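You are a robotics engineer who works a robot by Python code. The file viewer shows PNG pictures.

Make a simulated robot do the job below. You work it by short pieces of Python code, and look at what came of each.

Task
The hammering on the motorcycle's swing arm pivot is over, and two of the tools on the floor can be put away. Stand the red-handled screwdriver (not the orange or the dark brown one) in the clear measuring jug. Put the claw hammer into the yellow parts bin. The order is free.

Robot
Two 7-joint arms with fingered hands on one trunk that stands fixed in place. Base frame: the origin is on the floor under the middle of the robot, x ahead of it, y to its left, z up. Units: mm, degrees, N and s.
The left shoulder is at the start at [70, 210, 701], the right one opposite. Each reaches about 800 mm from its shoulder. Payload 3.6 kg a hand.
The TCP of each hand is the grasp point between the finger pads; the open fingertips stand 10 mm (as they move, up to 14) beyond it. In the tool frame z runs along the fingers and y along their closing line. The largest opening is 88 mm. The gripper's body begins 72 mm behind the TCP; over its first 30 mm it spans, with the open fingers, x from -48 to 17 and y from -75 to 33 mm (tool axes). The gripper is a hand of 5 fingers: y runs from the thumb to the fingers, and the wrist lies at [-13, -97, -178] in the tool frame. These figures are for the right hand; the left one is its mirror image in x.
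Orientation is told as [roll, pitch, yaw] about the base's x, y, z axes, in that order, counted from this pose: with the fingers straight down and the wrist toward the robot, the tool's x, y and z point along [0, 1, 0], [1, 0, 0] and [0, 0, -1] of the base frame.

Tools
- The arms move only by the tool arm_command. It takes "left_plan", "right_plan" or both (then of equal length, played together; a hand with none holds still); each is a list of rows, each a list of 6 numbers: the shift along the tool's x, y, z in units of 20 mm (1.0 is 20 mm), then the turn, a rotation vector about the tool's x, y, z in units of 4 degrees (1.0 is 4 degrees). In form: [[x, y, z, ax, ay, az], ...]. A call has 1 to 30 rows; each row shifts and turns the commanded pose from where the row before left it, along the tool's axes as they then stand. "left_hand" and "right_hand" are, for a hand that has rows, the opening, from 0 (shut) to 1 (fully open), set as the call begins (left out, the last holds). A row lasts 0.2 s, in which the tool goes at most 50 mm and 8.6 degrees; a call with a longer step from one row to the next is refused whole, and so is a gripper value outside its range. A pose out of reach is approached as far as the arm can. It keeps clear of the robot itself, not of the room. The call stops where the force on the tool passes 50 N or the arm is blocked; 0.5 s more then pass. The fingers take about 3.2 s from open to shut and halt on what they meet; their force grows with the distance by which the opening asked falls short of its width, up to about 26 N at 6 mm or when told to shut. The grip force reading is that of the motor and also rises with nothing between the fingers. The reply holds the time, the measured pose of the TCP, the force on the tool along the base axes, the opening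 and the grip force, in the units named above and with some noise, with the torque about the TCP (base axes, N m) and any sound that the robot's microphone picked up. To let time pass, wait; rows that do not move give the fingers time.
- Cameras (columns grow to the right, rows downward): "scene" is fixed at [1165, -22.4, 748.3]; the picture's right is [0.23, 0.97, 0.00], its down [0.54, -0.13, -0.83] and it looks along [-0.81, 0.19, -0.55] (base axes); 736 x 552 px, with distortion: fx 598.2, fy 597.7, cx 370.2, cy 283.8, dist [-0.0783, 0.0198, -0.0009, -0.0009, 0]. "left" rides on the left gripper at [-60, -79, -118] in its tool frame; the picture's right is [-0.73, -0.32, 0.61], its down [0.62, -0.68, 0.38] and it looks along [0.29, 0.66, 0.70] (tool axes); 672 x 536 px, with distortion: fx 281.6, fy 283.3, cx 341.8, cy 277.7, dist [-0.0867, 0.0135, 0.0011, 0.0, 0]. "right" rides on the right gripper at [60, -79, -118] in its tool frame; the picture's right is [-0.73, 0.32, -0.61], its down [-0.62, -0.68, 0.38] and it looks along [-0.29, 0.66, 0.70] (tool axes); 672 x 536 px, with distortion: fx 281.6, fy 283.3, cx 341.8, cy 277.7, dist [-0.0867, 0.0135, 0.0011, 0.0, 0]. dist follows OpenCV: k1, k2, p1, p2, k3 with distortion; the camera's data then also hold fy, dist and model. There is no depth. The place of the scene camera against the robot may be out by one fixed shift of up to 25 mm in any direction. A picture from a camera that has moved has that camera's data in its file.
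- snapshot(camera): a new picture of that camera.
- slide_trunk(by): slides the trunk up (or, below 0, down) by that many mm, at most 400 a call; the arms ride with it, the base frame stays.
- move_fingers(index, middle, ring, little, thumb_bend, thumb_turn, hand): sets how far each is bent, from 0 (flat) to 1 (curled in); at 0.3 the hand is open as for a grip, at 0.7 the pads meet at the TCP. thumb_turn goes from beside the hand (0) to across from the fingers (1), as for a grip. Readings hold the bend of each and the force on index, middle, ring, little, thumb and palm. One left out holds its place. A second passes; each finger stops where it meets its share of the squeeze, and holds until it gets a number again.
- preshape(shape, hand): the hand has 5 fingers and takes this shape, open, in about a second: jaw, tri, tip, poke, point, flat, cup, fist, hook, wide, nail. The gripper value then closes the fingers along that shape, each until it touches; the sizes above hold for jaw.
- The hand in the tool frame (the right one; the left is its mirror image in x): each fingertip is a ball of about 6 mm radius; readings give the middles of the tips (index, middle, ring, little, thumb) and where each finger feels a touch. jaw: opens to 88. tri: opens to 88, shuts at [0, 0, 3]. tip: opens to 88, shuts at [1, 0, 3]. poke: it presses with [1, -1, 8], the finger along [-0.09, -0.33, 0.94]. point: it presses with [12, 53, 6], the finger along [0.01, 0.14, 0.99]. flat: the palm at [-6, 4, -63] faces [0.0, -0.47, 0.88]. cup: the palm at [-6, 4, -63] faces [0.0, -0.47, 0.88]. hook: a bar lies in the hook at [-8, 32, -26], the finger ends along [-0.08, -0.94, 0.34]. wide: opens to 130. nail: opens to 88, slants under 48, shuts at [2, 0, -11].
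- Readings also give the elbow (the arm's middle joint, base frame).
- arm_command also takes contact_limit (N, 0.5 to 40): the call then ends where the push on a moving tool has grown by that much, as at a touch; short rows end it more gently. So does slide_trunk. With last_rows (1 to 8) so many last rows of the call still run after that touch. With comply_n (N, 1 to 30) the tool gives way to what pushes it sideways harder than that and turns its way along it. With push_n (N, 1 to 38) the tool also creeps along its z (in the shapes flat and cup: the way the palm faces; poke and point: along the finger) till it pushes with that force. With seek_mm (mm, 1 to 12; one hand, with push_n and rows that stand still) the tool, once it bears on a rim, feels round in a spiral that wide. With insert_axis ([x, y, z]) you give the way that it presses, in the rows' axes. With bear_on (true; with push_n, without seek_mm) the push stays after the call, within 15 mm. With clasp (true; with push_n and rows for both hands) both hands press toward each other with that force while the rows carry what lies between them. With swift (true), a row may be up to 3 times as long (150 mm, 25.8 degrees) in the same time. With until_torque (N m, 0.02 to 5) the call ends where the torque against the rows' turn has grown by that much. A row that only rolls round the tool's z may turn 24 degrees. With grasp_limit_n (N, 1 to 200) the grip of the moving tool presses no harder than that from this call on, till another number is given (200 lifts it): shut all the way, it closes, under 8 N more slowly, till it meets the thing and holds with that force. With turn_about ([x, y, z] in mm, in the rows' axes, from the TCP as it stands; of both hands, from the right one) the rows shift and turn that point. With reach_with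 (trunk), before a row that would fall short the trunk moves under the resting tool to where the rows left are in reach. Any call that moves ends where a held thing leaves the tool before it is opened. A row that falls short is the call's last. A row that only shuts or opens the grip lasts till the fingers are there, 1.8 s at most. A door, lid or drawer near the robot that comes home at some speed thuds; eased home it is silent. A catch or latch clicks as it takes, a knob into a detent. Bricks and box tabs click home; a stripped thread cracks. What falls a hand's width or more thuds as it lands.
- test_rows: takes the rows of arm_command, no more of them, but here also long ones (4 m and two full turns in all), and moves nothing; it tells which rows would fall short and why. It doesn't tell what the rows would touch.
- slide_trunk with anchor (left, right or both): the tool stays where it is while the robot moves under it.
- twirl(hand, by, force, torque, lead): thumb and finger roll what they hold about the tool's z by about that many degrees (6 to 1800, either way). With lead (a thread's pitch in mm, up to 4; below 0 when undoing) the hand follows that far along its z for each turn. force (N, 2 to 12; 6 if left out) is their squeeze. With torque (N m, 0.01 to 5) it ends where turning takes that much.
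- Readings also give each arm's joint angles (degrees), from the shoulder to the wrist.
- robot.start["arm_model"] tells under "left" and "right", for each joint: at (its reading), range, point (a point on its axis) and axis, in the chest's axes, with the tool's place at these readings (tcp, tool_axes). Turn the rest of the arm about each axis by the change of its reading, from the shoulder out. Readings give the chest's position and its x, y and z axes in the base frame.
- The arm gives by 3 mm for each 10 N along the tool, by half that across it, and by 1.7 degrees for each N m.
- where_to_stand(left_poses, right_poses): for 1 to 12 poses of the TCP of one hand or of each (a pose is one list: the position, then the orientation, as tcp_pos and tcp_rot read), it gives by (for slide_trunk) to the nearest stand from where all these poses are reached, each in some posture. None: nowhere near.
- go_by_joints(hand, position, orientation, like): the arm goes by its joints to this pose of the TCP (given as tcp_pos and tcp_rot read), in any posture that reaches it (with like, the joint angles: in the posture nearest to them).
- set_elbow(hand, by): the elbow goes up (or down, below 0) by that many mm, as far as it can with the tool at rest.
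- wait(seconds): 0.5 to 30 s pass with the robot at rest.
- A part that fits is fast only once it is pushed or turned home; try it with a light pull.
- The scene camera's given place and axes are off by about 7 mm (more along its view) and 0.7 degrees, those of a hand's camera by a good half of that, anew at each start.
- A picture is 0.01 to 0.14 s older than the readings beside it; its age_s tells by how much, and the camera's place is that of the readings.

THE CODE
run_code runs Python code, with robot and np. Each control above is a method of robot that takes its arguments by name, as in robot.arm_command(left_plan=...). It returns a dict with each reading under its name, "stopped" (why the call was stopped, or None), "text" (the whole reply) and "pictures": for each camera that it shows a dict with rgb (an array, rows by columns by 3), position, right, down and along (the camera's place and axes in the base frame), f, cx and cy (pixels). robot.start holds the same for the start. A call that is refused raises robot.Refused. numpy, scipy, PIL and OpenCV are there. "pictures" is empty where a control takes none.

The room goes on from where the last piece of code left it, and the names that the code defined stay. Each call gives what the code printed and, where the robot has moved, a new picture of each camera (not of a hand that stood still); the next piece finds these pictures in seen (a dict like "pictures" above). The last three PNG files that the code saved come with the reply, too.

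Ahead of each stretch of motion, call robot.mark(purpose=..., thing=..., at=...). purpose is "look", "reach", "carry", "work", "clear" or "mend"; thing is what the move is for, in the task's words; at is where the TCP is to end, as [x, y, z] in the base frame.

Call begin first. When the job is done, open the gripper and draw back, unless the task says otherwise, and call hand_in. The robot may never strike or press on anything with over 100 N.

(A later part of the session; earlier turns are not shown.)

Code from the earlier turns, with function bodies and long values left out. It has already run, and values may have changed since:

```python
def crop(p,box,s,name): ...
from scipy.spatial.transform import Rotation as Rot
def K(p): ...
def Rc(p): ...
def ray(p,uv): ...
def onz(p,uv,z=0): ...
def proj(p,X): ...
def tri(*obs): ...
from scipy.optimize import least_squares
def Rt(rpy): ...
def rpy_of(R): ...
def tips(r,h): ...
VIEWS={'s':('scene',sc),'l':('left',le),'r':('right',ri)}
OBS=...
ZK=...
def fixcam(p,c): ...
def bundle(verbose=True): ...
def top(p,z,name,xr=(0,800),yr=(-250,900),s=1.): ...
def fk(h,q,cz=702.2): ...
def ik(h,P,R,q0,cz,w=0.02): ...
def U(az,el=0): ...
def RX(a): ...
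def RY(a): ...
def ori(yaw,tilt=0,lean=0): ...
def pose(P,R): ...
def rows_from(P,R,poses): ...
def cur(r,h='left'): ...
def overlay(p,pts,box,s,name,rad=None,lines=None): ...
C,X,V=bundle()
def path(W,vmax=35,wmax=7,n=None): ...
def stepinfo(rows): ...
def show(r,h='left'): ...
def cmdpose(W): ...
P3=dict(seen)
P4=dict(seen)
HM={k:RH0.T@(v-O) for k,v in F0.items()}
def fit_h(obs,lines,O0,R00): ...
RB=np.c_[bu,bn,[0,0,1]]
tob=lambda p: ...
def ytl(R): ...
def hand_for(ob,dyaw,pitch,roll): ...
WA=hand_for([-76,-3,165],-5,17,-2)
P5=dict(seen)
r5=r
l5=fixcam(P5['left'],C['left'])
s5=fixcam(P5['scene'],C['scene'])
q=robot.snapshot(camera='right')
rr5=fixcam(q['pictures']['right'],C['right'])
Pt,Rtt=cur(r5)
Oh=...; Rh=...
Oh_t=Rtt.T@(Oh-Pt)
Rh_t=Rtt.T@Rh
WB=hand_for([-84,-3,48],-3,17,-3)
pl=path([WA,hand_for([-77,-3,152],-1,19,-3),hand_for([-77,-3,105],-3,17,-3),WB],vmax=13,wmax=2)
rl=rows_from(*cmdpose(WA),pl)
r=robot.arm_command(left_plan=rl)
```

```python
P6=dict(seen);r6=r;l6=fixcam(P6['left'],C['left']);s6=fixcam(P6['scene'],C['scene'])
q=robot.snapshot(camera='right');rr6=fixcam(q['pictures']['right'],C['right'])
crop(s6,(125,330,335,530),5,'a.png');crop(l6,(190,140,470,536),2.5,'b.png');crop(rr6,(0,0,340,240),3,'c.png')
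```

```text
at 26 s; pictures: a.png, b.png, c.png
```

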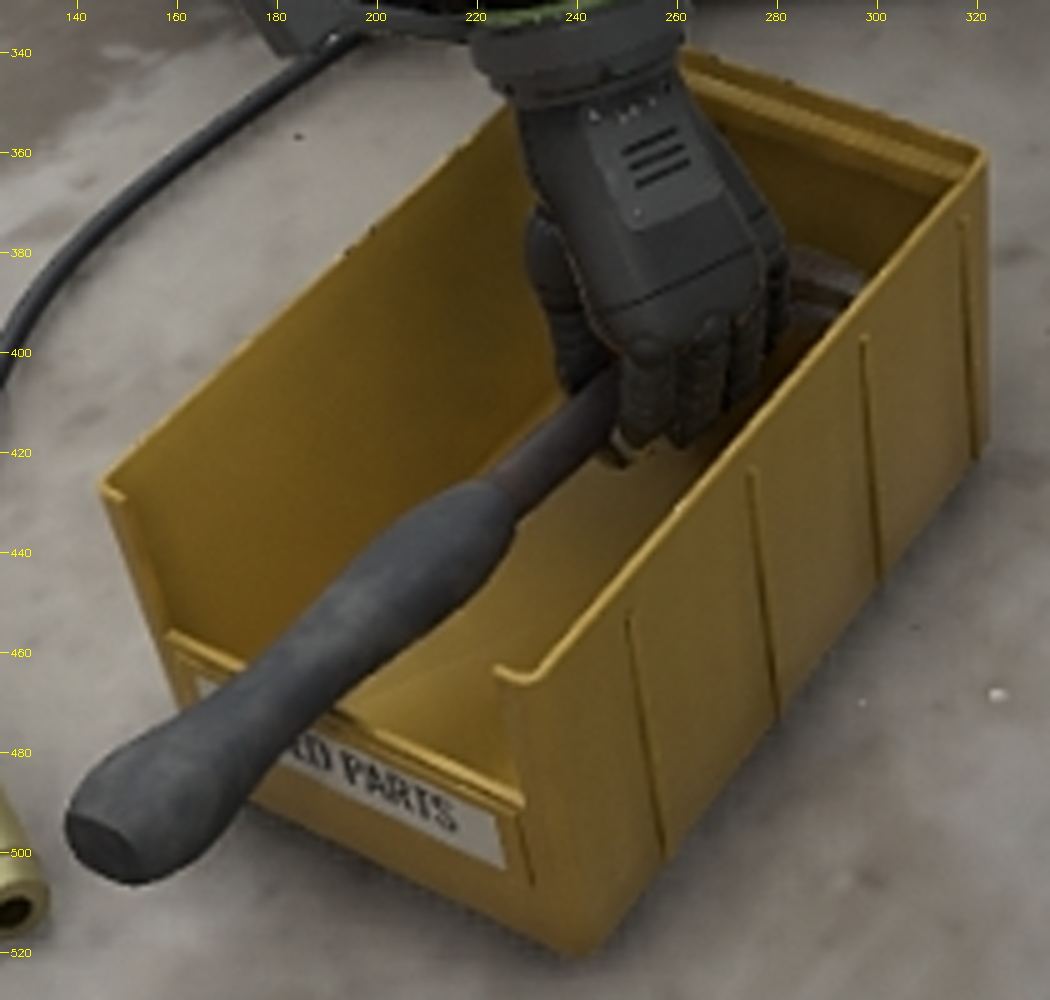

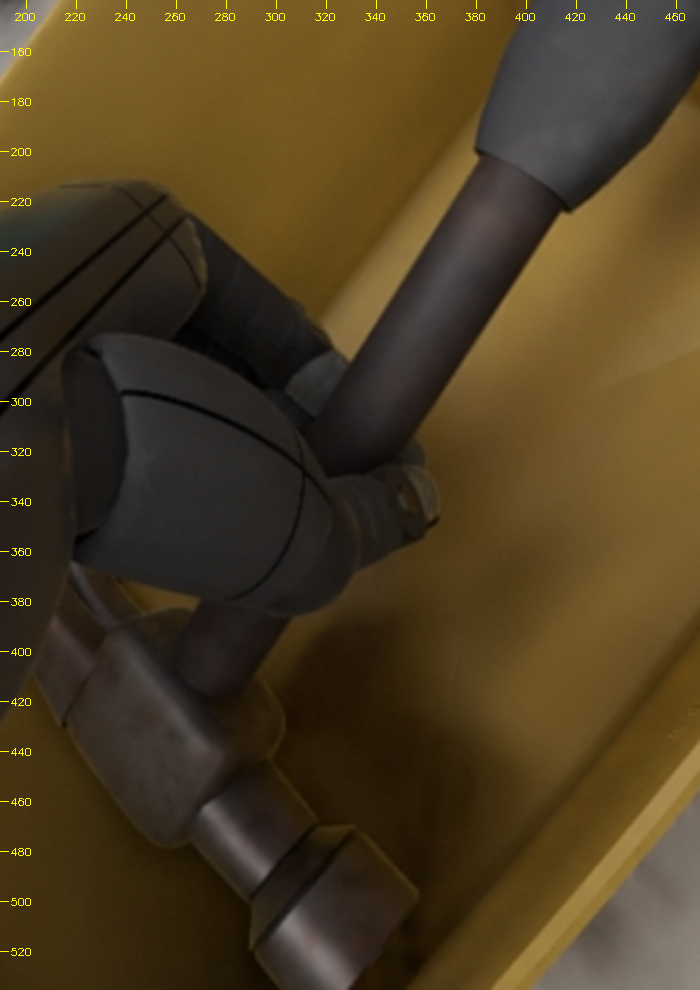

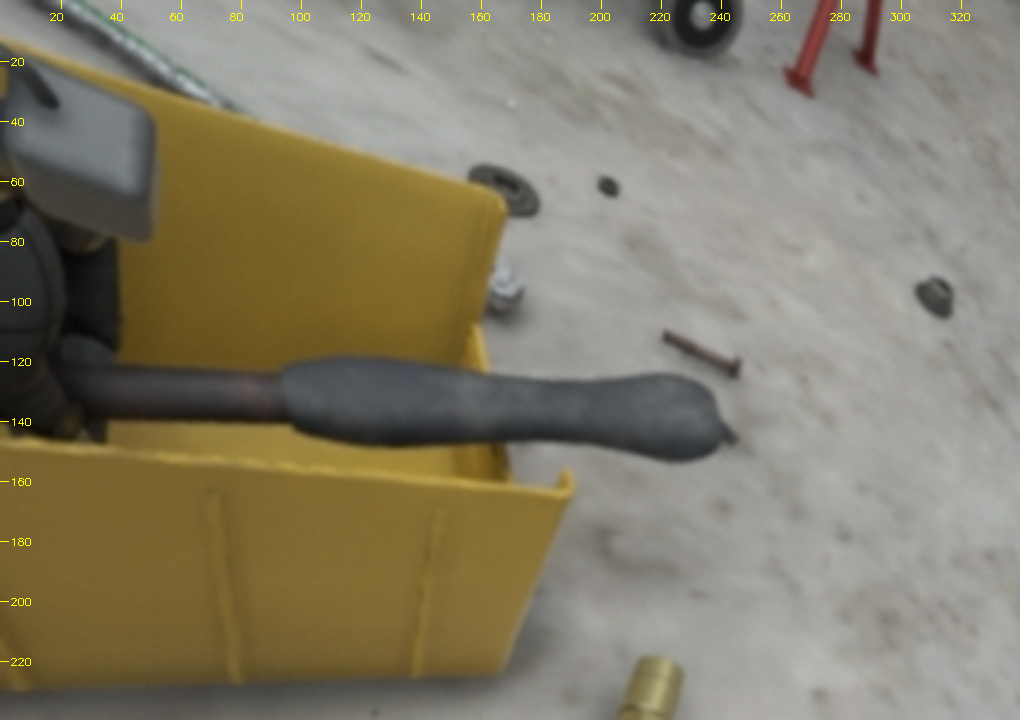

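```python
Pt,Rtt=cur(r6);HM['end']=np.array([298.,0,0])
Oh,Rh=fit_h([(s6,'gs',(224.5,430)),(s6,'end',(145,499)),(l6,'face',(336,522)),(l6,'gs',(399,212)),(rr6,'gs',(96,131.5)),(rr6,'butt',(221,138.5))],[(l6,(341,300))],Pt+Rtt@Oh_t,Rtt@Rh_t)
Oh_t=Rtt.T@(Oh-Pt);Rh_t=Rtt.T@Rh
print('head in bin',tob(Oh),Rot.from_matrix(RB.T@Rh).as_euler('ZYX',degrees=True),'in tool',Oh_t,Rot.from_matrix(Rh_t).as_euler('ZYX',degrees=True))
for k in HM:print(k,tob(Oh+Rh@HM[k]))
for roll in (0,4,8):print(roll,np.array(hand_for([-88,-4,20],-2,17,roll)))
```

```text
res [ 0.3  1.7 -4.6  3.7  0.6  0.6 -4.1  1.7 -2.5  0.7  7.5 -1.5 -0.9]
head in bin [-89.9  -2.6  53. ] [ -0.1 -10.4   1.7] in tool [ 70.7 -15.2  -2.6] [ 162.7    7.3 -163.9]
face [-89.7 -61.   51.3]
claw1 [-69.  66.  65.]
claw2 [-65.9  66.5  50. ]
gs [39.6 -2.9 76.7]
butt [180.8  -2.8  99.9]
sh [-63.7  -2.7  57.8]
end [203.2  -3.3 106.6]
0 [487.9 -59.2  31.7  30.2 -14.1  12. ]
4 [488.5 -58.8  31.1  30.5 -12.9   8.3]
8 [489.1 -58.3  30.5  30.8 -11.7   4.6]
at 26 s; pictures: none, as the robot has not moved
```

```python
g=tri((s6,(224.5,430)),(l6,(399,212)),(rr6,(96,131.5)));e=tri((s6,(145,499)),(rr6,(239,139)));print(tob(g[0]),g[1],tob(e[0]),e[1])
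WD=[489.5,-58,29,31.5,-11.5,11.5]
robot.mark(purpose="carry",thing="claw hammer",at=WD[:3])
r=robot.arm_command(left_plan=rows_from(*cmdpose(WB),path([WB,WD],n=9)),contact_limit=5);show(r)
```

```text
[40.4 -4.3 79.2] [1.7 1.2 1.3] [194.   -5.4 102.1] [0.3 0.3]
stopped: None
t: 27.9
left_tcp_pos: [490.7, -55.4, 29.0]
left_tcp_rot: [-11.5, 11.2, 29.4]
left_force: [-0.3, 0.5, -5.3]
left_ft_torque: [-0.07, -0.02, -0.05]
left_gripper_width: 2.4
left_gripper_force: 26.6
left_shape: jaw
left_bend: [0.71, 0.72, 0.71, 0.71, 0.71, 1.0]
left_finger forces: [14.4, 0.1, 1.0, 4.3, 24.3, 0.1]
left_fingertips: [[-2.8, 6.1, 1.8], [8.0, 0.3, 0.8], [22.7, 2.9, -0.3], [36.3, 5.1, -10.9], [0.1, -2.7, 0.3]]
left_touch: [[-4.4, 12.9, -14.7], -, [22.8, 1.2, -5.7], [35.7, 1.3, -11.0], [2.0, -3.5, -7.6]]
left_joint angles: [71.0, 2.8, -116.8, 77.8, 43.9, -65.1, 132.5]
left_elbow: [357.4, 201.0, 368.7]
left joints allow a turn about the tool's z of: [150.0, -70.0]
chest position: [1.4, -0.8, 481.4]
at 28 s; pictures: scene, left
```

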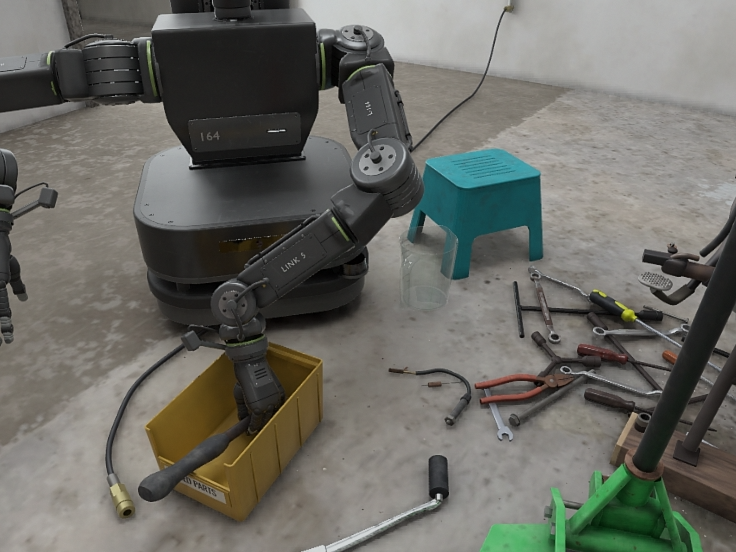

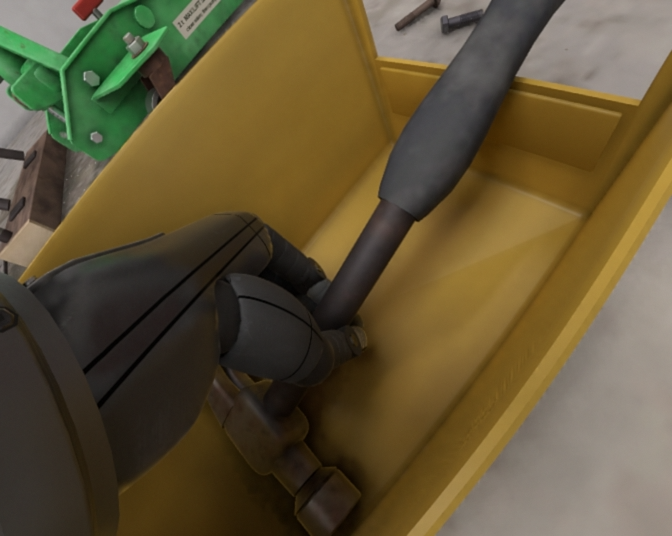

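```python
WE=[489.5,-58,23,31.5,-12.5,11.5]
r=robot.arm_command(left_plan=rows_from(*cmdpose(WD),path([WD,WE],n=5)),contact_limit=4);show(r)
```

```text
stopped: None
t: 29.2
left_tcp_pos: [490.5, -57.2, 24.1]
left_tcp_rot: [-12.7, 11.1, 29.3]
left_force: [0.3, 0.1, -1.6]
left_ft_torque: [-0.07, 0.02, 0.01]
left_gripper_width: 2.4
left_gripper_force: 26.0
left_shape: jaw
left_bend: [0.71, 0.73, 0.71, 0.71, 0.71, 1.0]
left_finger forces: [12.7, 0.0, 0.4, 5.4, 21.8, 0.0]
left_fingertips: [[-5.2, 6.0, 1.2], [9.4, 0.8, 0.1], [23.1, 2.4, -0.9], [35.7, 4.6, -11.1], [0.2, -1.9, 1.3]]
left_touch: [[-7.2, 13.0, -16.6], -, [24.5, 2.0, -6.4], [33.6, 1.6, -10.7], [1.4, -4.2, -8.9]]
left_joint angles: [70.2, 3.1, -116.9, 77.5, 42.3, -64.1, 133.5]
left_elbow: [353.8, 203.8, 367.3]
left joints allow a turn about the tool's z of: [150.0, -70.0]
chest position: [1.2, -0.8, 481.5]
at 29 s; pictures: scene, left
```

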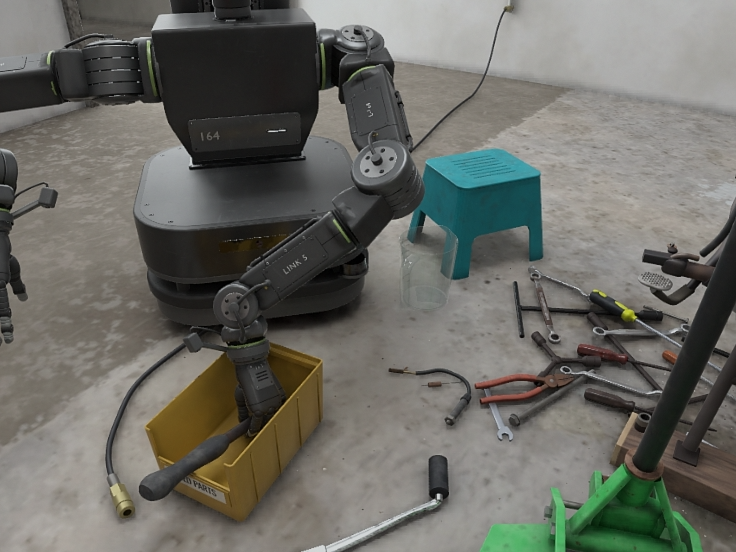

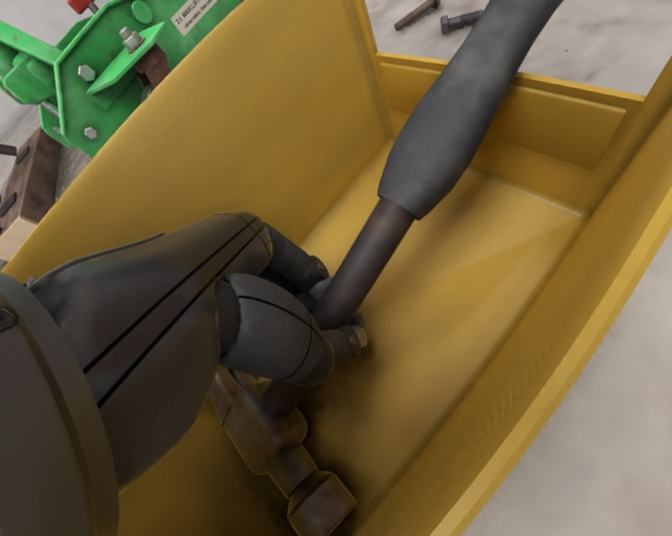

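```python
WU=[494,-56,165,31.5,-10,11.5];WS=[440,608,120,-39,20,0]
p1=path([WE,[492,-57,110,31.5,-12,11.5],[490,-20,175,28,-9,10],[475,200,185,5,2,6],[452,480,160,-25,14,2],WS],vmax=36,wmax=6,n=30)
rl=rows_from(*cmdpose(WE),p1);t=robot.test_rows(left_plan=rl)['text'];print(stepinfo(rl),t)
print(np.array([tob(p) for p,_ in p1[:13]]))
if t.startswith('every row'):
    robot.mark(purpose="clear",thing="claw hammer",at=[490,-20,175])
    r=robot.arm_command(left_plan=[[0]*6],left_hand=0.5);show(r)
```

```text
(30, np.float64(34.2), np.float64(3.8)) every row is in reach
left fingertips at the last pose, as now bent (base frame): [[442.0, 602.0, 117.0], [445.0, 616.0, 123.0], [455.0, 625.0, 128.0], [461.0, 629.0, 143.0], [438.0, 611.0, 119.0]]
[[ -16.8  -13.8   31.9]
 [ -16.2  -13.3   49.2]
 [ -15.7  -12.6   74.4]
 [ -15.7  -11.9  102.6]
 [ -19.    -8.2  132.4]
 [ -29.7    3.9  162.6]
 [ -42.4   18.1  175.5]
 [ -57.    34.3  178.1]
 [ -74.6   53.7  180.2]
 [ -94.4   75.4  181.9]
 [-115.8   98.7  183.2]
 [-137.8  122.7  184.1]
 [-159.8  146.6  184.7]]
stopped: None
t: 31.3
left_tcp_pos: [490.6, -57.4, 24.2]
left_tcp_rot: [-12.4, 11.0, 29.4]
left_force: [0.7, -0.9, -0.9]
left_mean force: [0.17, 0.16, -1.11]
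left_ft_torque: [0.02, 0.02, 0.02]
left_gripper_width: 43.0
left_gripper_force: 0.1
left_shape: jaw
left_bend: [0.5, 0.51, 0.5, 0.5, 0.51, 1.0]
left_finger forces: [0.1, 0.1, 0.0, 0.0, 0.0, 0.1]
left_fingertips: [[-5.0, 27.8, 3.1], [9.0, 27.0, 2.8], [23.2, 27.5, -0.5], [36.0, 30.8, -10.4], [-0.7, -28.4, 2.6]]
left_joint angles: [70.1, 3.0, -116.8, 77.3, 42.3, -64.3, 133.3]
left_elbow: [354.3, 199.3, 364.3]
left joints allow a turn about the tool's z of: [150.0, -70.0]
chest position: [1.1, -0.8, 481.5]
at 31 s; pictures: scene, left
```

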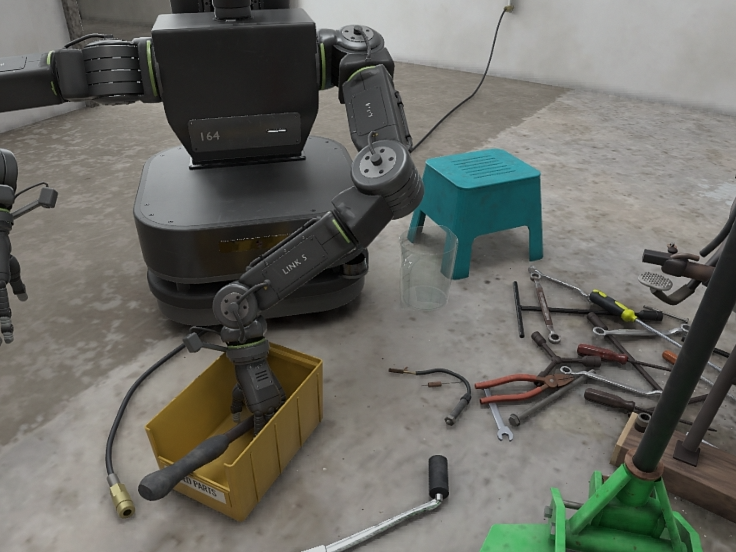

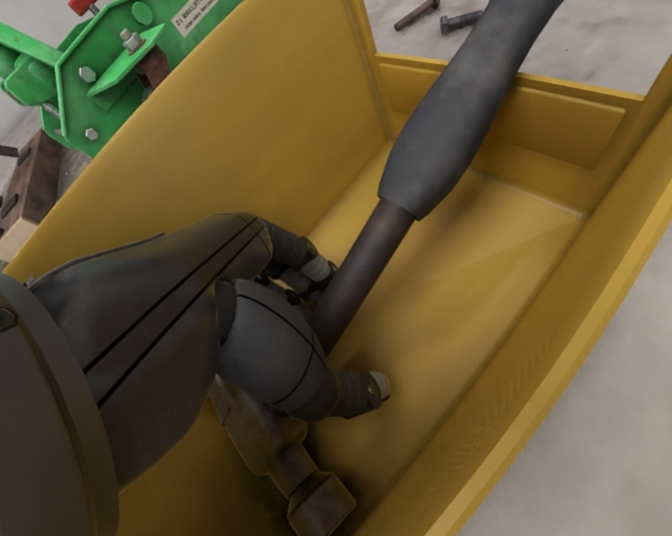

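```python
robot.mark(purpose="reach",thing="red-handled screwdriver",at=WS[:3])
r=robot.arm_command(left_plan=rl);show(r)
```

```text
stopped: None
t: 37.8
left_tcp_pos: [440.1, 607.9, 119.7]
left_tcp_rot: [20.1, 0.0, -39.0]
left_force: [0.6, 0.1, 0.1]
left_ft_torque: [0.02, 0.03, 0.02]
left_gripper_width: 43.2
left_gripper_force: 0.0
left_shape: jaw
left_bend: [0.5, 0.51, 0.5, 0.5, 0.51, 1.0]
left_finger forces: [0.1, 0.0, 0.1, 0.0, 0.0, 0.0]
left_fingertips: [[-5.0, 27.8, 3.1], [9.0, 27.0, 2.8], [23.2, 27.5, -0.5], [36.0, 30.8, -10.4], [-0.7, -28.4, 2.6]]
left_joint angles: [82.8, 84.0, -122.9, 66.7, 162.1, -29.6, -111.8]
left_elbow: [125.4, 515.0, 458.1]
left joints allow a turn about the tool's z of: [100.0, -20.0]
chest position: [0.0, -0.2, 480.8]
at 38 s; pictures: scene, left
```

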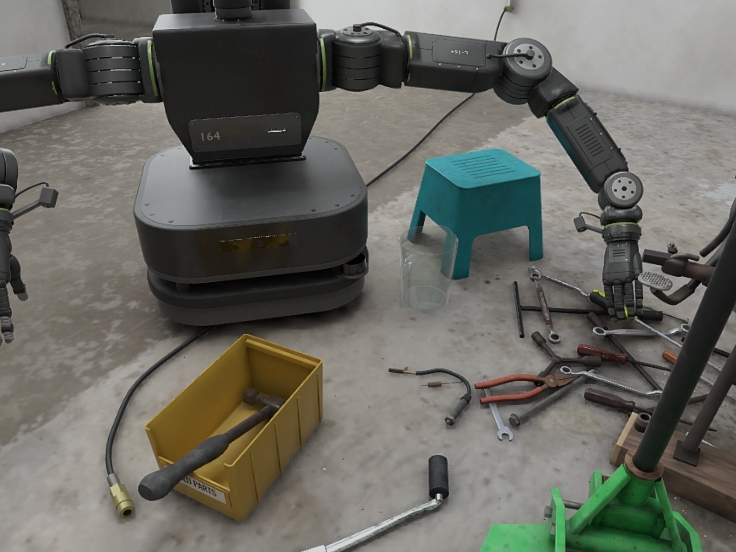

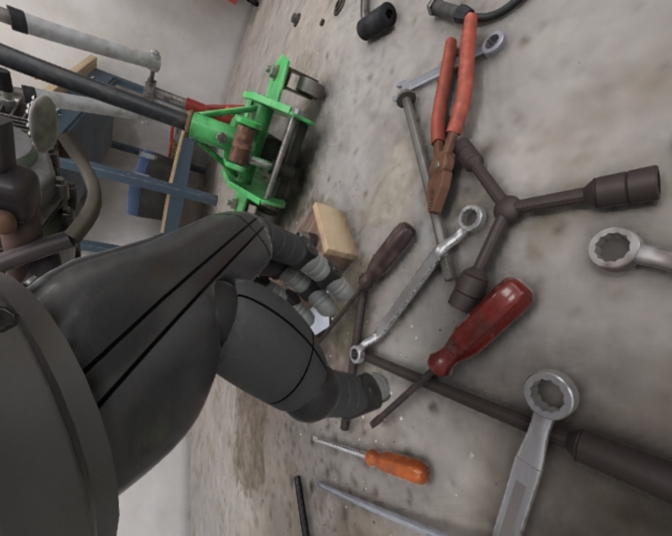

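```python
P7=dict(seen);r7=r;l7=fixcam(P7['left'],C['left']);s7=fixcam(P7['scene'],C['scene'])
overlay(l7,[X[k] for k in ('Yhub','ring1','ring2','plier pivot','ring3')],(340,140,672,450),3.5,'a.png')
top(l7,11,'b.png',(350,590),(520,780),4)
crop(s7,(560,320,690,400),9,'c.png')
```

```text
at 38 s; pictures: a.png, b.png, c.png
```

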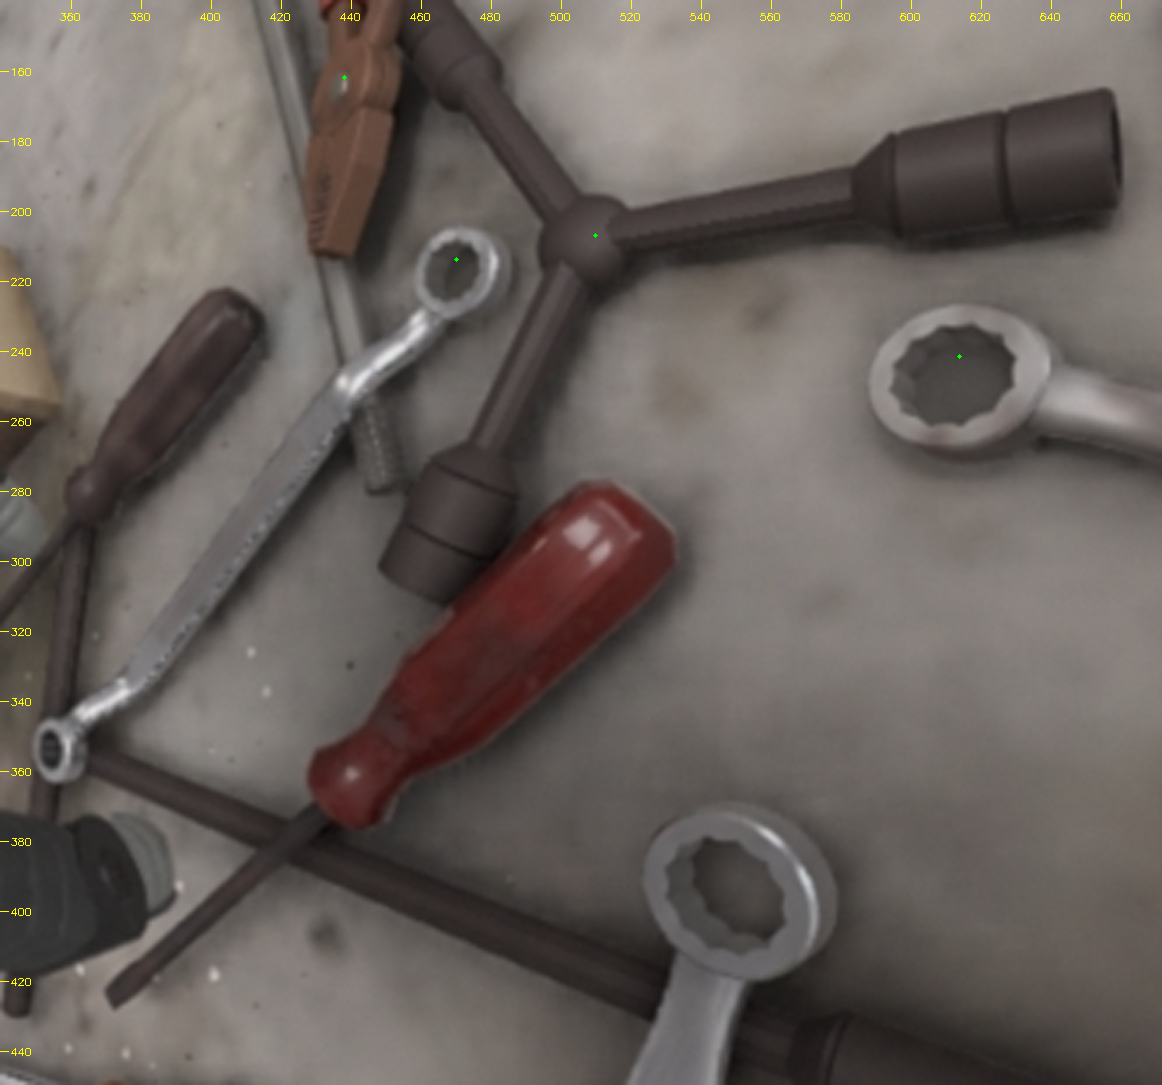

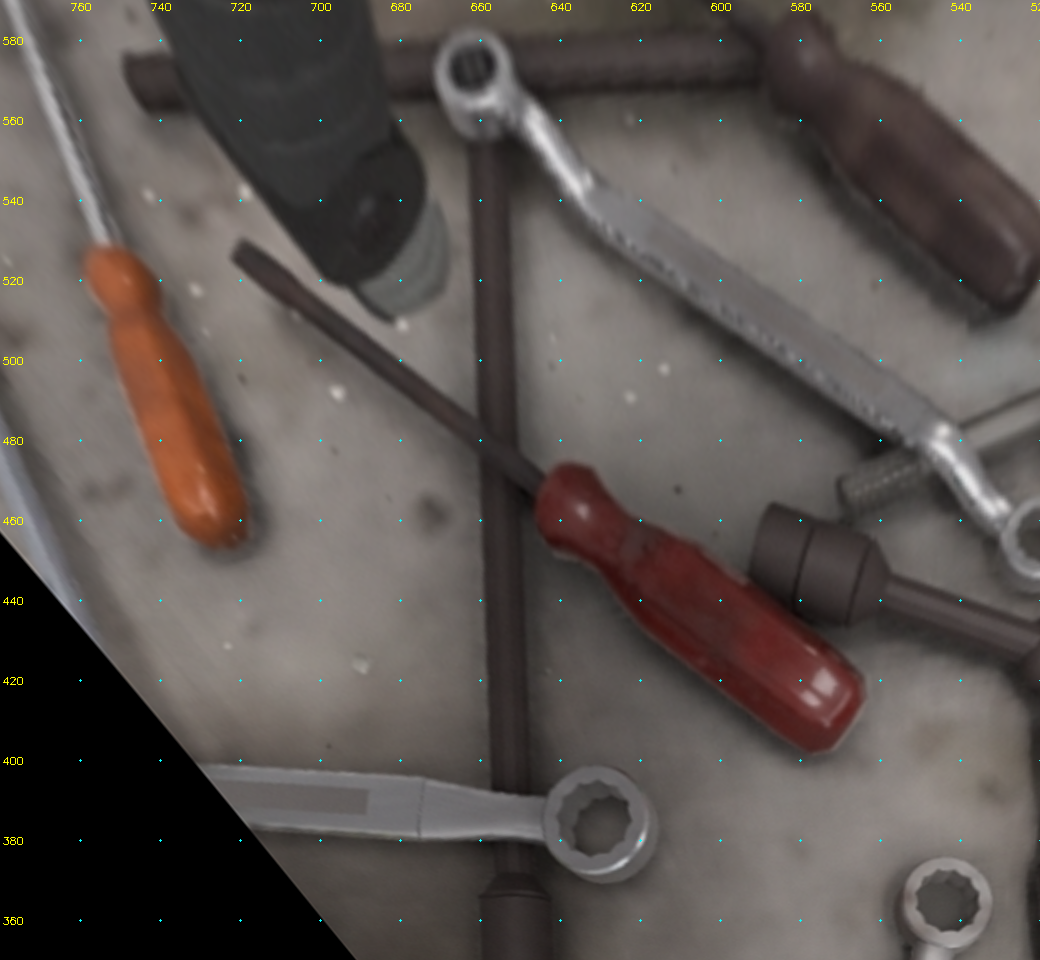

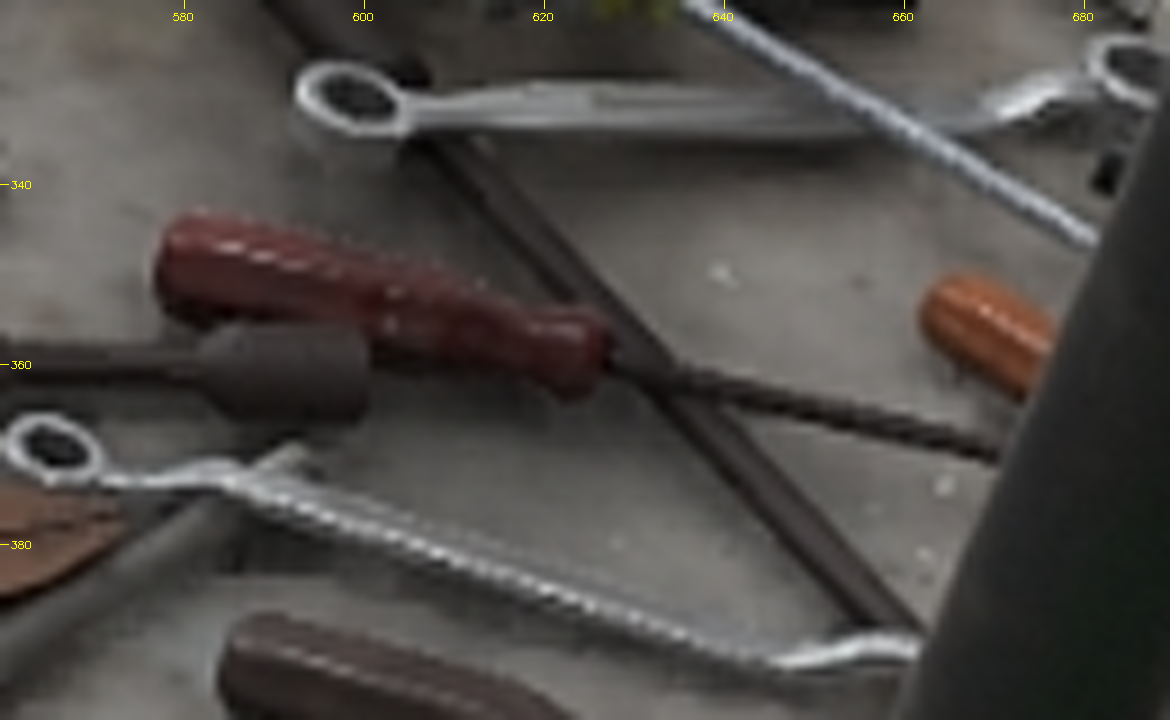

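```python
VIEWS['l7']=('left',P7['left']);VIEWS['l5']=('left',P5['left']);VIEWS['l3']=('left',P3['left']);VIEWS.pop('r2',None)
for n,uv in {'Yhub':(507.3,209),'ring1':(612.3,246.3),'ring2':(469.3,217),'plier pivot':(436.3,164.5)}.items():OBS[n]['l7']=uv
OBS['ring4']={'s':(598.6,330.3),'l7':(546.7,395)}
OBS['sp7']={'s':(664.3,373.3),'l7':(400.6,417.6)};ZK['sp7']=(0,.5)
OBS['sp8']={'s':(639.5,349.8),'l7':(458,456)};
OBS.pop('sp8')
for n,uv in {'speck5':(340,176.8),'speck6':(345,206.7),'speck4':(253.5,213)}.items():OBS[n]['l2']=uv
for n,uv in {'washer':(366.5,147.7),'nut':(381.5,111.3)}.items():OBS[n]['l5']=uv
VIEWS.pop('l3')
C,X,V=bundle();l7=V['l7'];s_=V['s'];s7=fixcam(P7['scene'],C['scene'])
b=tri((s7,(577.5,348.3)),(l7,(523,287.5)));c=tri((s7,(626.5,358.8)),(l7,(433,371.5)));print('butt',b,'collar',c)
# shaft line: intersection of the two view planes
def plane(p,a,b_):
    o,d1=ray(p,a);_,d2=ray(p,b_);n=np.cross(d1,d2);n/=np.linalg.norm(n);return n,o
n1,o1=plane(s7,(577.5,348.5),(670,369.2));o,d=ray(l7,(371.5,425));tip=o+d*np.dot(o1-o,n1)/np.dot(d,n1)
o,d=ray(l7,(523,287.5));bt=o+d*np.dot(o1-o,n1)/np.dot(d,n1);print('tip',tip,'butt',bt,np.linalg.norm(tip-bt))
su=(tip-bt)/np.linalg.norm(tip-bt);print(np.degrees([np.arctan2(su[1],su[0]),np.arcsin(su[2])]))
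sn=np.cross(su,[0,0,1]);sn/=np.linalg.norm(sn)
tos=lambda p:np.array([np.dot(p-bt,su),np.dot(p-bt,sn),p[2]])
print('socket end',tos(tri((s7,(600,361)),(l7,(458,306.5)))[0]),'far corner',tos(onz(l7,(448.5,301),13)))
print('profile',[tos(onz(l7,u,12.5)) for u in [(505,279),(533,303),(470,312),(455,329),(478,351),(443,348),(455,364),(428,361),(445,376)]])
print('Tbar',[tos(onz(l7,u,5)) for u in [(440,383),(480,398),(520,413)]],'ring4',tos(X['ring4']))
top(l7,12,'b.png',(380,540),(550,730),5)
crop(s7,(385,210,480,320),9,'c.png')
```

```text
rms 1.6678581321209711
scene [13.03, 20.46, 2.18, 0.29, -0.37, -0.51]
left [-1.21, 0.46, 8.94, -0.07, -0.3, 0.17]
right [0.41, 0.6, -1.97, -0.16, 0.05, -0.35]
Yhub [426.6 514.5   9.3] [0.3, 0.6, 0.4, 0.3]
ring1 [364.6 541.5   9.5] [0.2, 0.2, 0.1]
ring2 [457.4 517.2   8.7] [0.3, 0.4, 0.2, 0.3]
plier pivot [488.6 470.4  20. ] [0.1, 0.5, 0.2, 0.3]
bolthead [554.1 371.7  12.1] [0.3, 0.2, 0.3]
clawtip [382.1 340.3  10.8] [0.2, 0.1]
Tend [342.3 482.9   4.4] [0.1, 0.1]
Tjoin [252.3 517.5   6.2] [0.2, 0.1]
cap [435.5 273.    4.5] [0.4, 0.4, 0.3, 0.2]
wire end [379.8 203.7   2.8] [0.4, 0.3, 0.3]
wr [572.4 348.7   4.8] [0.3, 0.3, 0.5]
speck1 [575.6  53.5  -0.1] [0.2, 0.2, 0.4, 0.2]
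speck2 [458.4 148.1   0.1] [0.2, 0.1, 0.2, 0.4]
speck3 [422.9  96.8  -0.1] [0.2, 0.1, 0.1, 0.1]
speck4 [363.7 217.7   0.1] [0.3, 0.2, 0.2, 15.6]
washer [806.6  38.9   2.8] [0.3, 0.1, 0.2, 0.2]
nut [881.5  23.6   3.7] [0.2, 0.2, 0.2, 0.1]
hole [730.7 -11.9  16.8] [0.2, 0.1, 0.2]
binA [468.8  70.9 124.2] [0.5, 1.2, 0.2, 1.1]
binB [377.9 -42.2 125.2] [0.6, 0.4]
binC [ 559.  -185.3  124.9] [0.6, 0.1, 0.5]
binD [648.2 -72.3 122.7] [0.4, 0.2, 0.2]
pl1 [472.2 333.8  19.7] [0.5, 1.0, 0.7]
pl2 [499.7 333.8   9.8] [0.5, 0.4, 0.5]
speck5 [291.2 273.2   0.1] [0.3, 0.3, 0.5]
speck6 [308.2 302.2   0.1] [0.4, 0.2, 0.7]
ring3 [458.7 358.9   3.1] [0.4, 0.3]
ring4 [381.2 627.4  23. ] [0.4, 0.1]
sp7 [500.8 700.5   0. ] [0.2, 0.1]
butt (array([408.5, 568.6,  10.2]), array([0.3, 0.3])) collar (array([462.7, 641.1,  15.4]), array([1.4, 1.4]))
tip [519.3 714.5  17.6] butt [408.9 568.9   9.8] 182.9227885829892
[52.8  2.4]
socket end [43.2 23.4 12. ] far corner [45.5 32.  13. ]
profile [array([ 3.6, 11.6, 12.5]), array([  2.3, -12.4,  12.5]), array([37.9, 13.3, 12.5]), array([55.8, 12.3, 12.5]), array([ 51.8, -11.2,  12.5]), array([73.9,  8.3, 12.5]), array([73.1, -7. , 12.5]), array([92.4,  9.3, 12.5]), array([86.3, -8.7, 12.5])]
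Tbar [array([98.5, -7.6,  5. ]), array([ 75.8, -34.2,   5. ]), array([ 57.7, -55.5,   5. ])] ring4 [ 30.4 -57.4  23. ]
at 38 s; pictures: b.png, c.png
```

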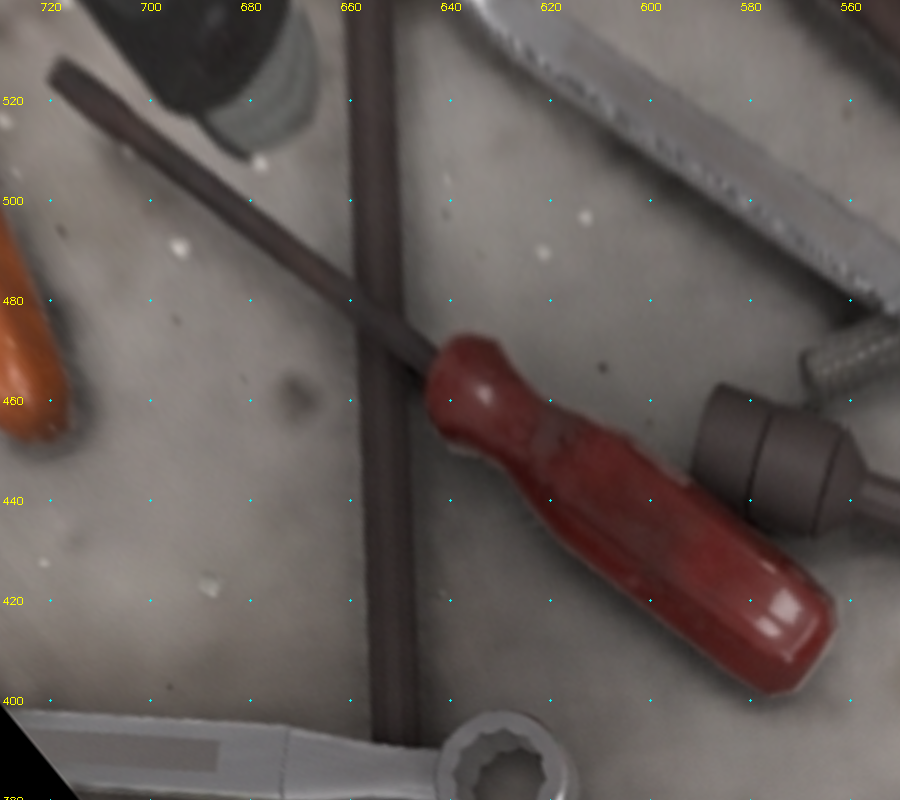

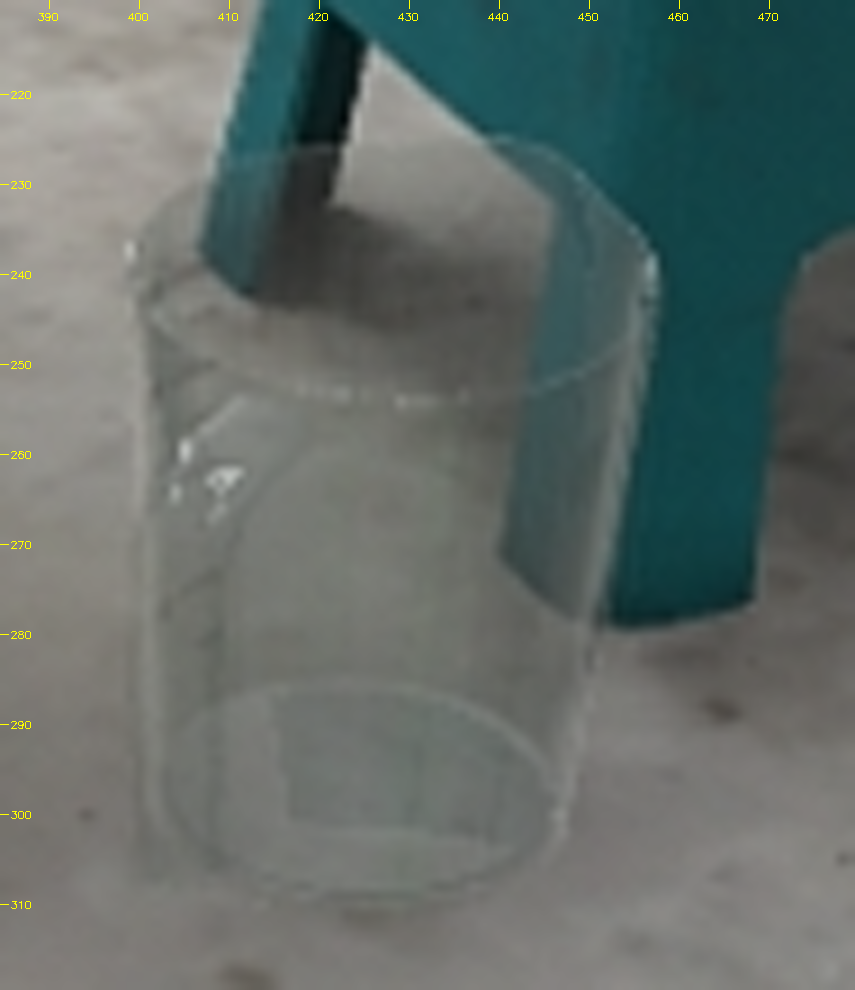

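```python
OBS['speck4'].pop('l2');C,X,V=bundle(False);s7=fixcam(P7['scene'],C['scene']);l4=fixcam(P4['left'],C['left']);l7=V['l7']
def circ(c,rad,z,n=120): a=np.linspace(0,2*np.pi,n);return np.c_[c[0]+rad*np.cos(a),c[1]+rad*np.sin(a),np.full(n,z)]
rim=[(399,238),(402,244.5),(410,249.8),(420,253),(430,254),(440,252.7),(450,249),(456.5,241),(410,228.2),(420,225.8),(404,231.5)]
bot=[(420,285.7),(430,286),(440,290.5),(446.5,299),(440,306),(425,309),(410,305),(402.5,297),(410,287.7)]
def f(x):
    return [np.linalg.norm(onz(s7,u,x[2])[:2]-x[:2])-x[3] for u in rim]+[np.linalg.norm(onz(s7,u,3)[:2]-x[:2])-x[4] for u in bot]
s=least_squares(f,[172,334,147,58,47]);J=s.x;print(J,s.fun)
overlay(s7,[],(385,210,480,320),8,'a.png',lines=[circ(J,J[3],J[2]),circ(J,J[4],3)])
overlay(l4,[],(300,0,600,200),3,'b.png',lines=[circ(J,J[4],3)])
n1,o1=plane(s7,(577.5,348.5),(670,369.2));o,d=ray(l7,(371.5,425));tip=o+d*np.dot(o1-o,n1)/np.dot(d,n1)
o,d=ray(l7,(523,287.5));bt=o+d*np.dot(o1-o,n1)/np.dot(d,n1);su=(tip-bt)/np.linalg.norm(tip-bt);print(bt,tip)
G=bt+su*61;WGs=[*G,-37.2,25,0];print(G)
for y in (-10,-25,-40,-55,-70):
    pl=path([WS,WGs],n=3)+path([WGs,[G[0]-15,G[1]-20,110,-37,20,0],[320,480,250,(y-37)/2,-20,0],[172,334,305,y,-50,0]],n=20)+path([[172,334,305,y,-50,0],[172,320,135,y,-40,0]],n=5)
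    print(y,robot.test_rows(left_plan=rows_from(*cmdpose(WS),pl))['text'].split('\n')[0])
```

```text
[168.1 335.3 144.6  58.   45.5] [ 0.4 -0.2 -0.   1.   1.3 -0.6 -1.5 -0.4 -0.2  1.3 -1.1 -1.2  0.3 -1.2
  2.5  0.2 -0.8 -1.3  1.2  0.3]
[408.2 569.    9.8] [518.8 715.   17.5]
[445.  617.6  12.3]
-10 every row is in reach
-25 every row is in reach
-40 every row is in reach
-55 every row is in reach
-70 every row is in reach
at 38 s; pictures: scene, a.png, b.png
```

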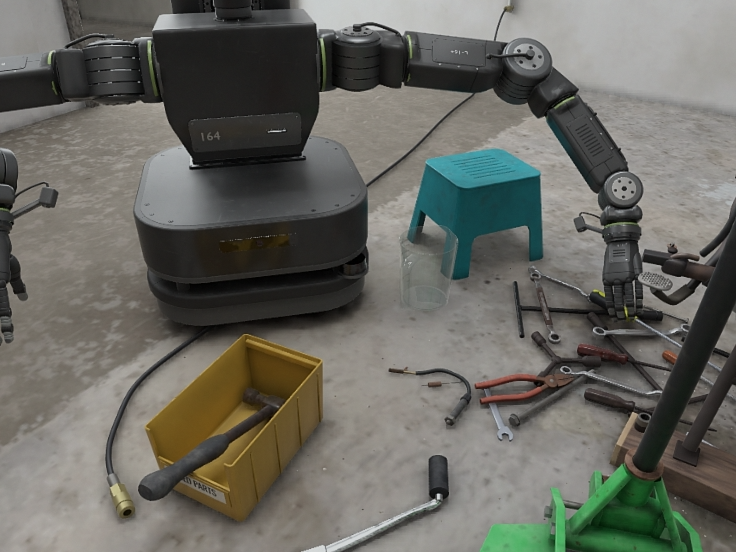

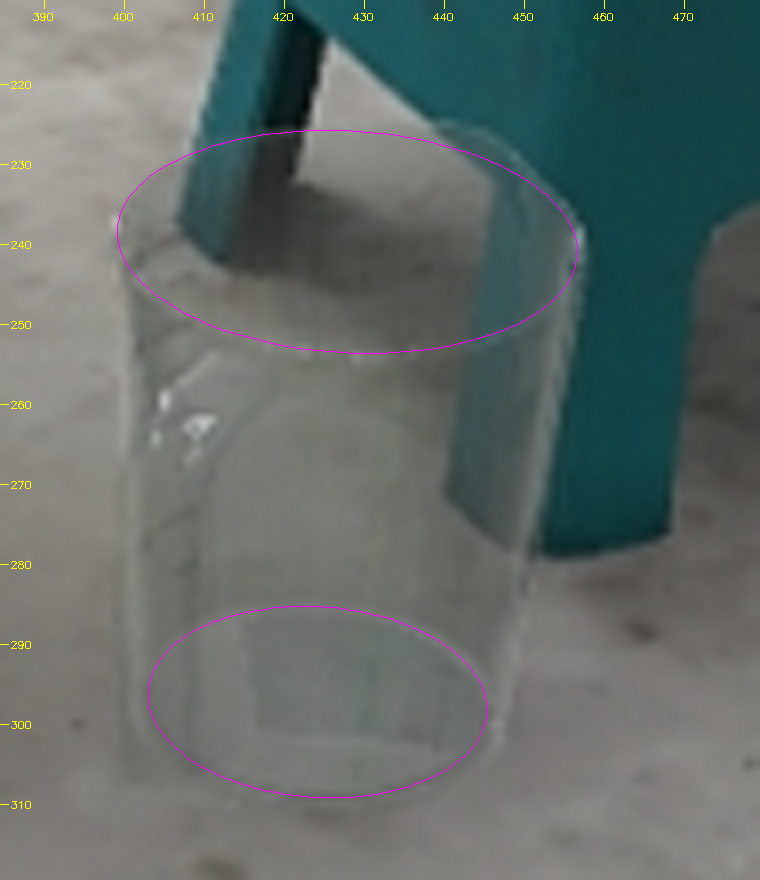

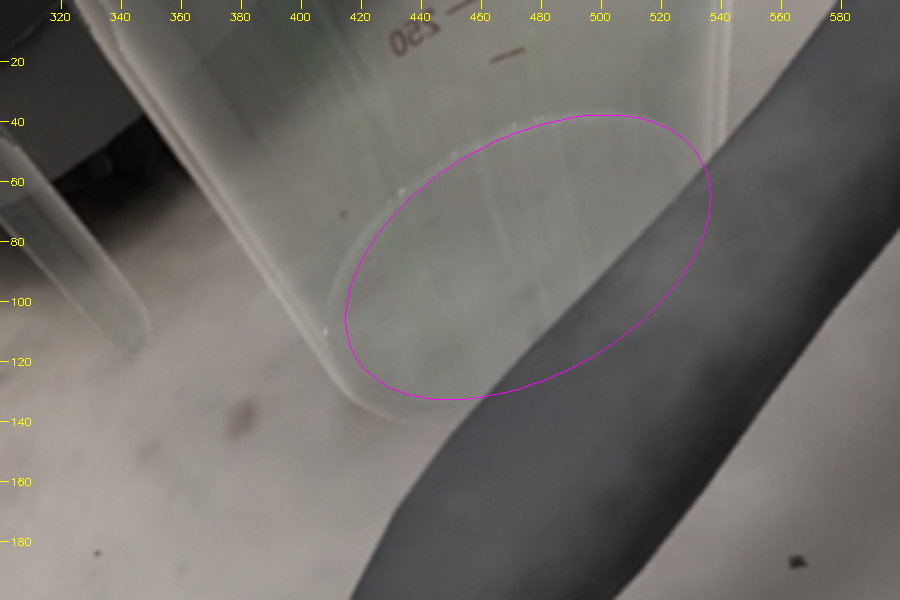

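```python
WP=[445,617.6,42,-37.2,25,0]
robot.mark(purpose="reach",thing="red-handled screwdriver",at=[445,617.6,12])
r=robot.preshape(shape='tri',hand='left');print(r['left_fingertips'],r['left_bend'])
r=robot.arm_command(left_plan=rows_from(*cmdpose(WS),path([WS,WP],n=9)),left_hand=0.42);show(r)
print(np.array([tos(p) for p in tips(r,'left')]))
```

```text
[[-6.7, 49.1, 2.1], [6.9, 48.5, 3.0], [20.8, -5.6, -42.0], [30.9, -7.5, -47.3], [0.0, -49.5, 1.2]] [0.3, 0.31, 0.92, 0.93, 0.33, 0.97]
stopped: None
t: 41.1
left_tcp_pos: [444.3, 619.5, 42.0]
left_tcp_rot: [25.0, 0.0, -37.3]
left_force: [-0.3, -0.1, 0.2]
left_ft_torque: [0.02, 0.03, 0.02]
left_gripper_width: 34.9
left_gripper_force: 0.0
left_shape: tri
left_bend: [0.53, 0.53, 0.95, 0.96, 0.54, 1.0]
left_finger forces: [0.0, 0.1, 0.0, 0.0, 0.1, 0.1]
left_fingertips: [[-7.1, 22.9, 2.8], [6.4, 24.0, 4.4], [20.8, -6.3, -46.3], [31.4, -7.4, -51.8], [0.1, -25.8, 2.3]]
left_joint angles: [31.2, 73.3, -70.8, 53.4, 165.0, -26.5, -125.1]
left_elbow: [137.5, 496.0, 391.0]
left joints allow a turn about the tool's z of: [40.0, -220.0]
chest position: [0.0, -0.2, 480.8]
[[ 57.8  21.1  36.5]
 [ 70.9  22.3  40.7]
 [ 64.8  -8.1  92.8]
 [ 72.5  -9.1 102.2]
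 [ 64.4 -27.6  40. ]]
at 41 s; pictures: scene, left
```

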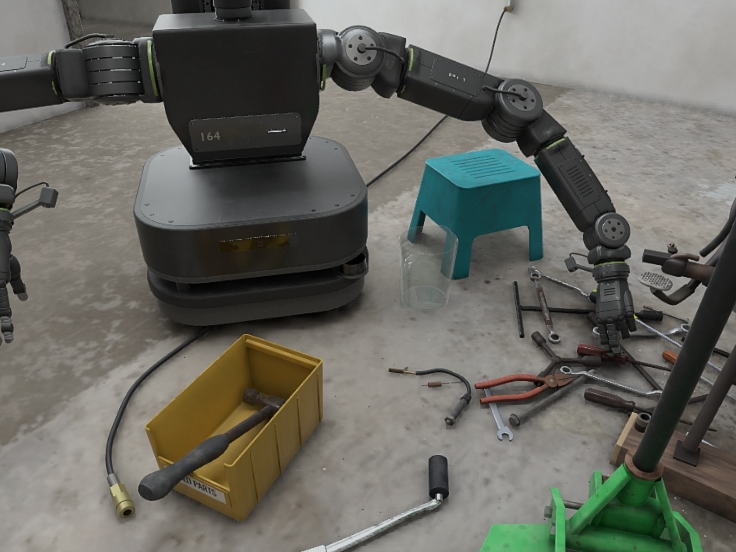

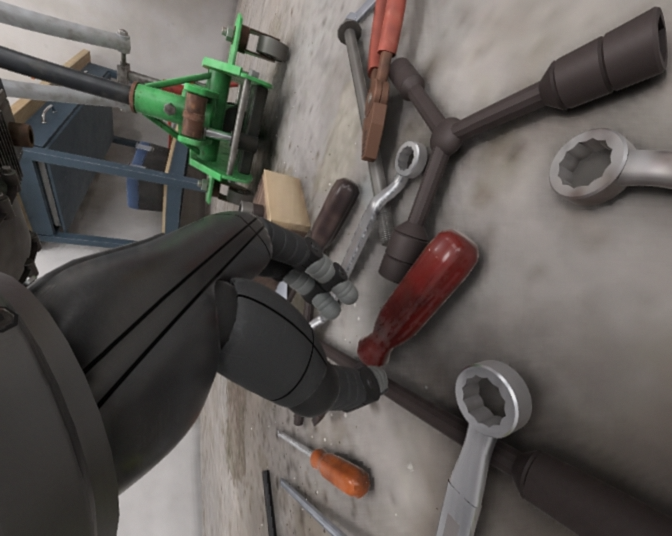

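```python
P8=dict(seen);r8=r;l8=fixcam(P8['left'],C['left']);s8=fixcam(P8['scene'],C['scene'])
sn=np.cross(su,[0,0,1]);sn/=np.linalg.norm(sn)
dP=2.5*sn-1.0*su;dP[2]=-29
T=tips(r,'left')[[0,1,4]]
overlay(l8,list(T)+list(T+dP),(300,190,520,430),4.5,'a.png',6,lines=[[bt,tip]])
overlay(s8,list(T)+list(T+dP),(560,310,690,400),9,'b.png',6,lines=[[bt,tip]])
print([tos(onz(l8,u,z)) for u,z in (((463,243),9.8),((372,355),13.3),((380,272),13))])
WG2=[*(np.array(WP[:3])+dP),-37.2,25,0]
for y in (-25,-40,-55):
    pl=path([WP,WG2],n=2)+path([WG2,[G[0]-10,G[1]-15,110,-37,20,0],[320,480,250,(y-37)/2,-20,0],[172,334,305,y,-50,0]],n=20)+path([[172,334,305,y,-50,0],[172,320,135,y,-40,0]],n=5)
    print(y,robot.test_rows(left_plan=rows_from(*cmdpose(WP),pl))['text'].split('\n')[0])
```

```text
[array([-1.5,  2.3,  9.8]), array([85.3,  1.7, 13.3]), array([46.3, 35. , 13. ])]
-25 every row is in reach
-40 every row is in reach
-55 every row is in reach
at 41 s; pictures: scene, a.png, b.png
```

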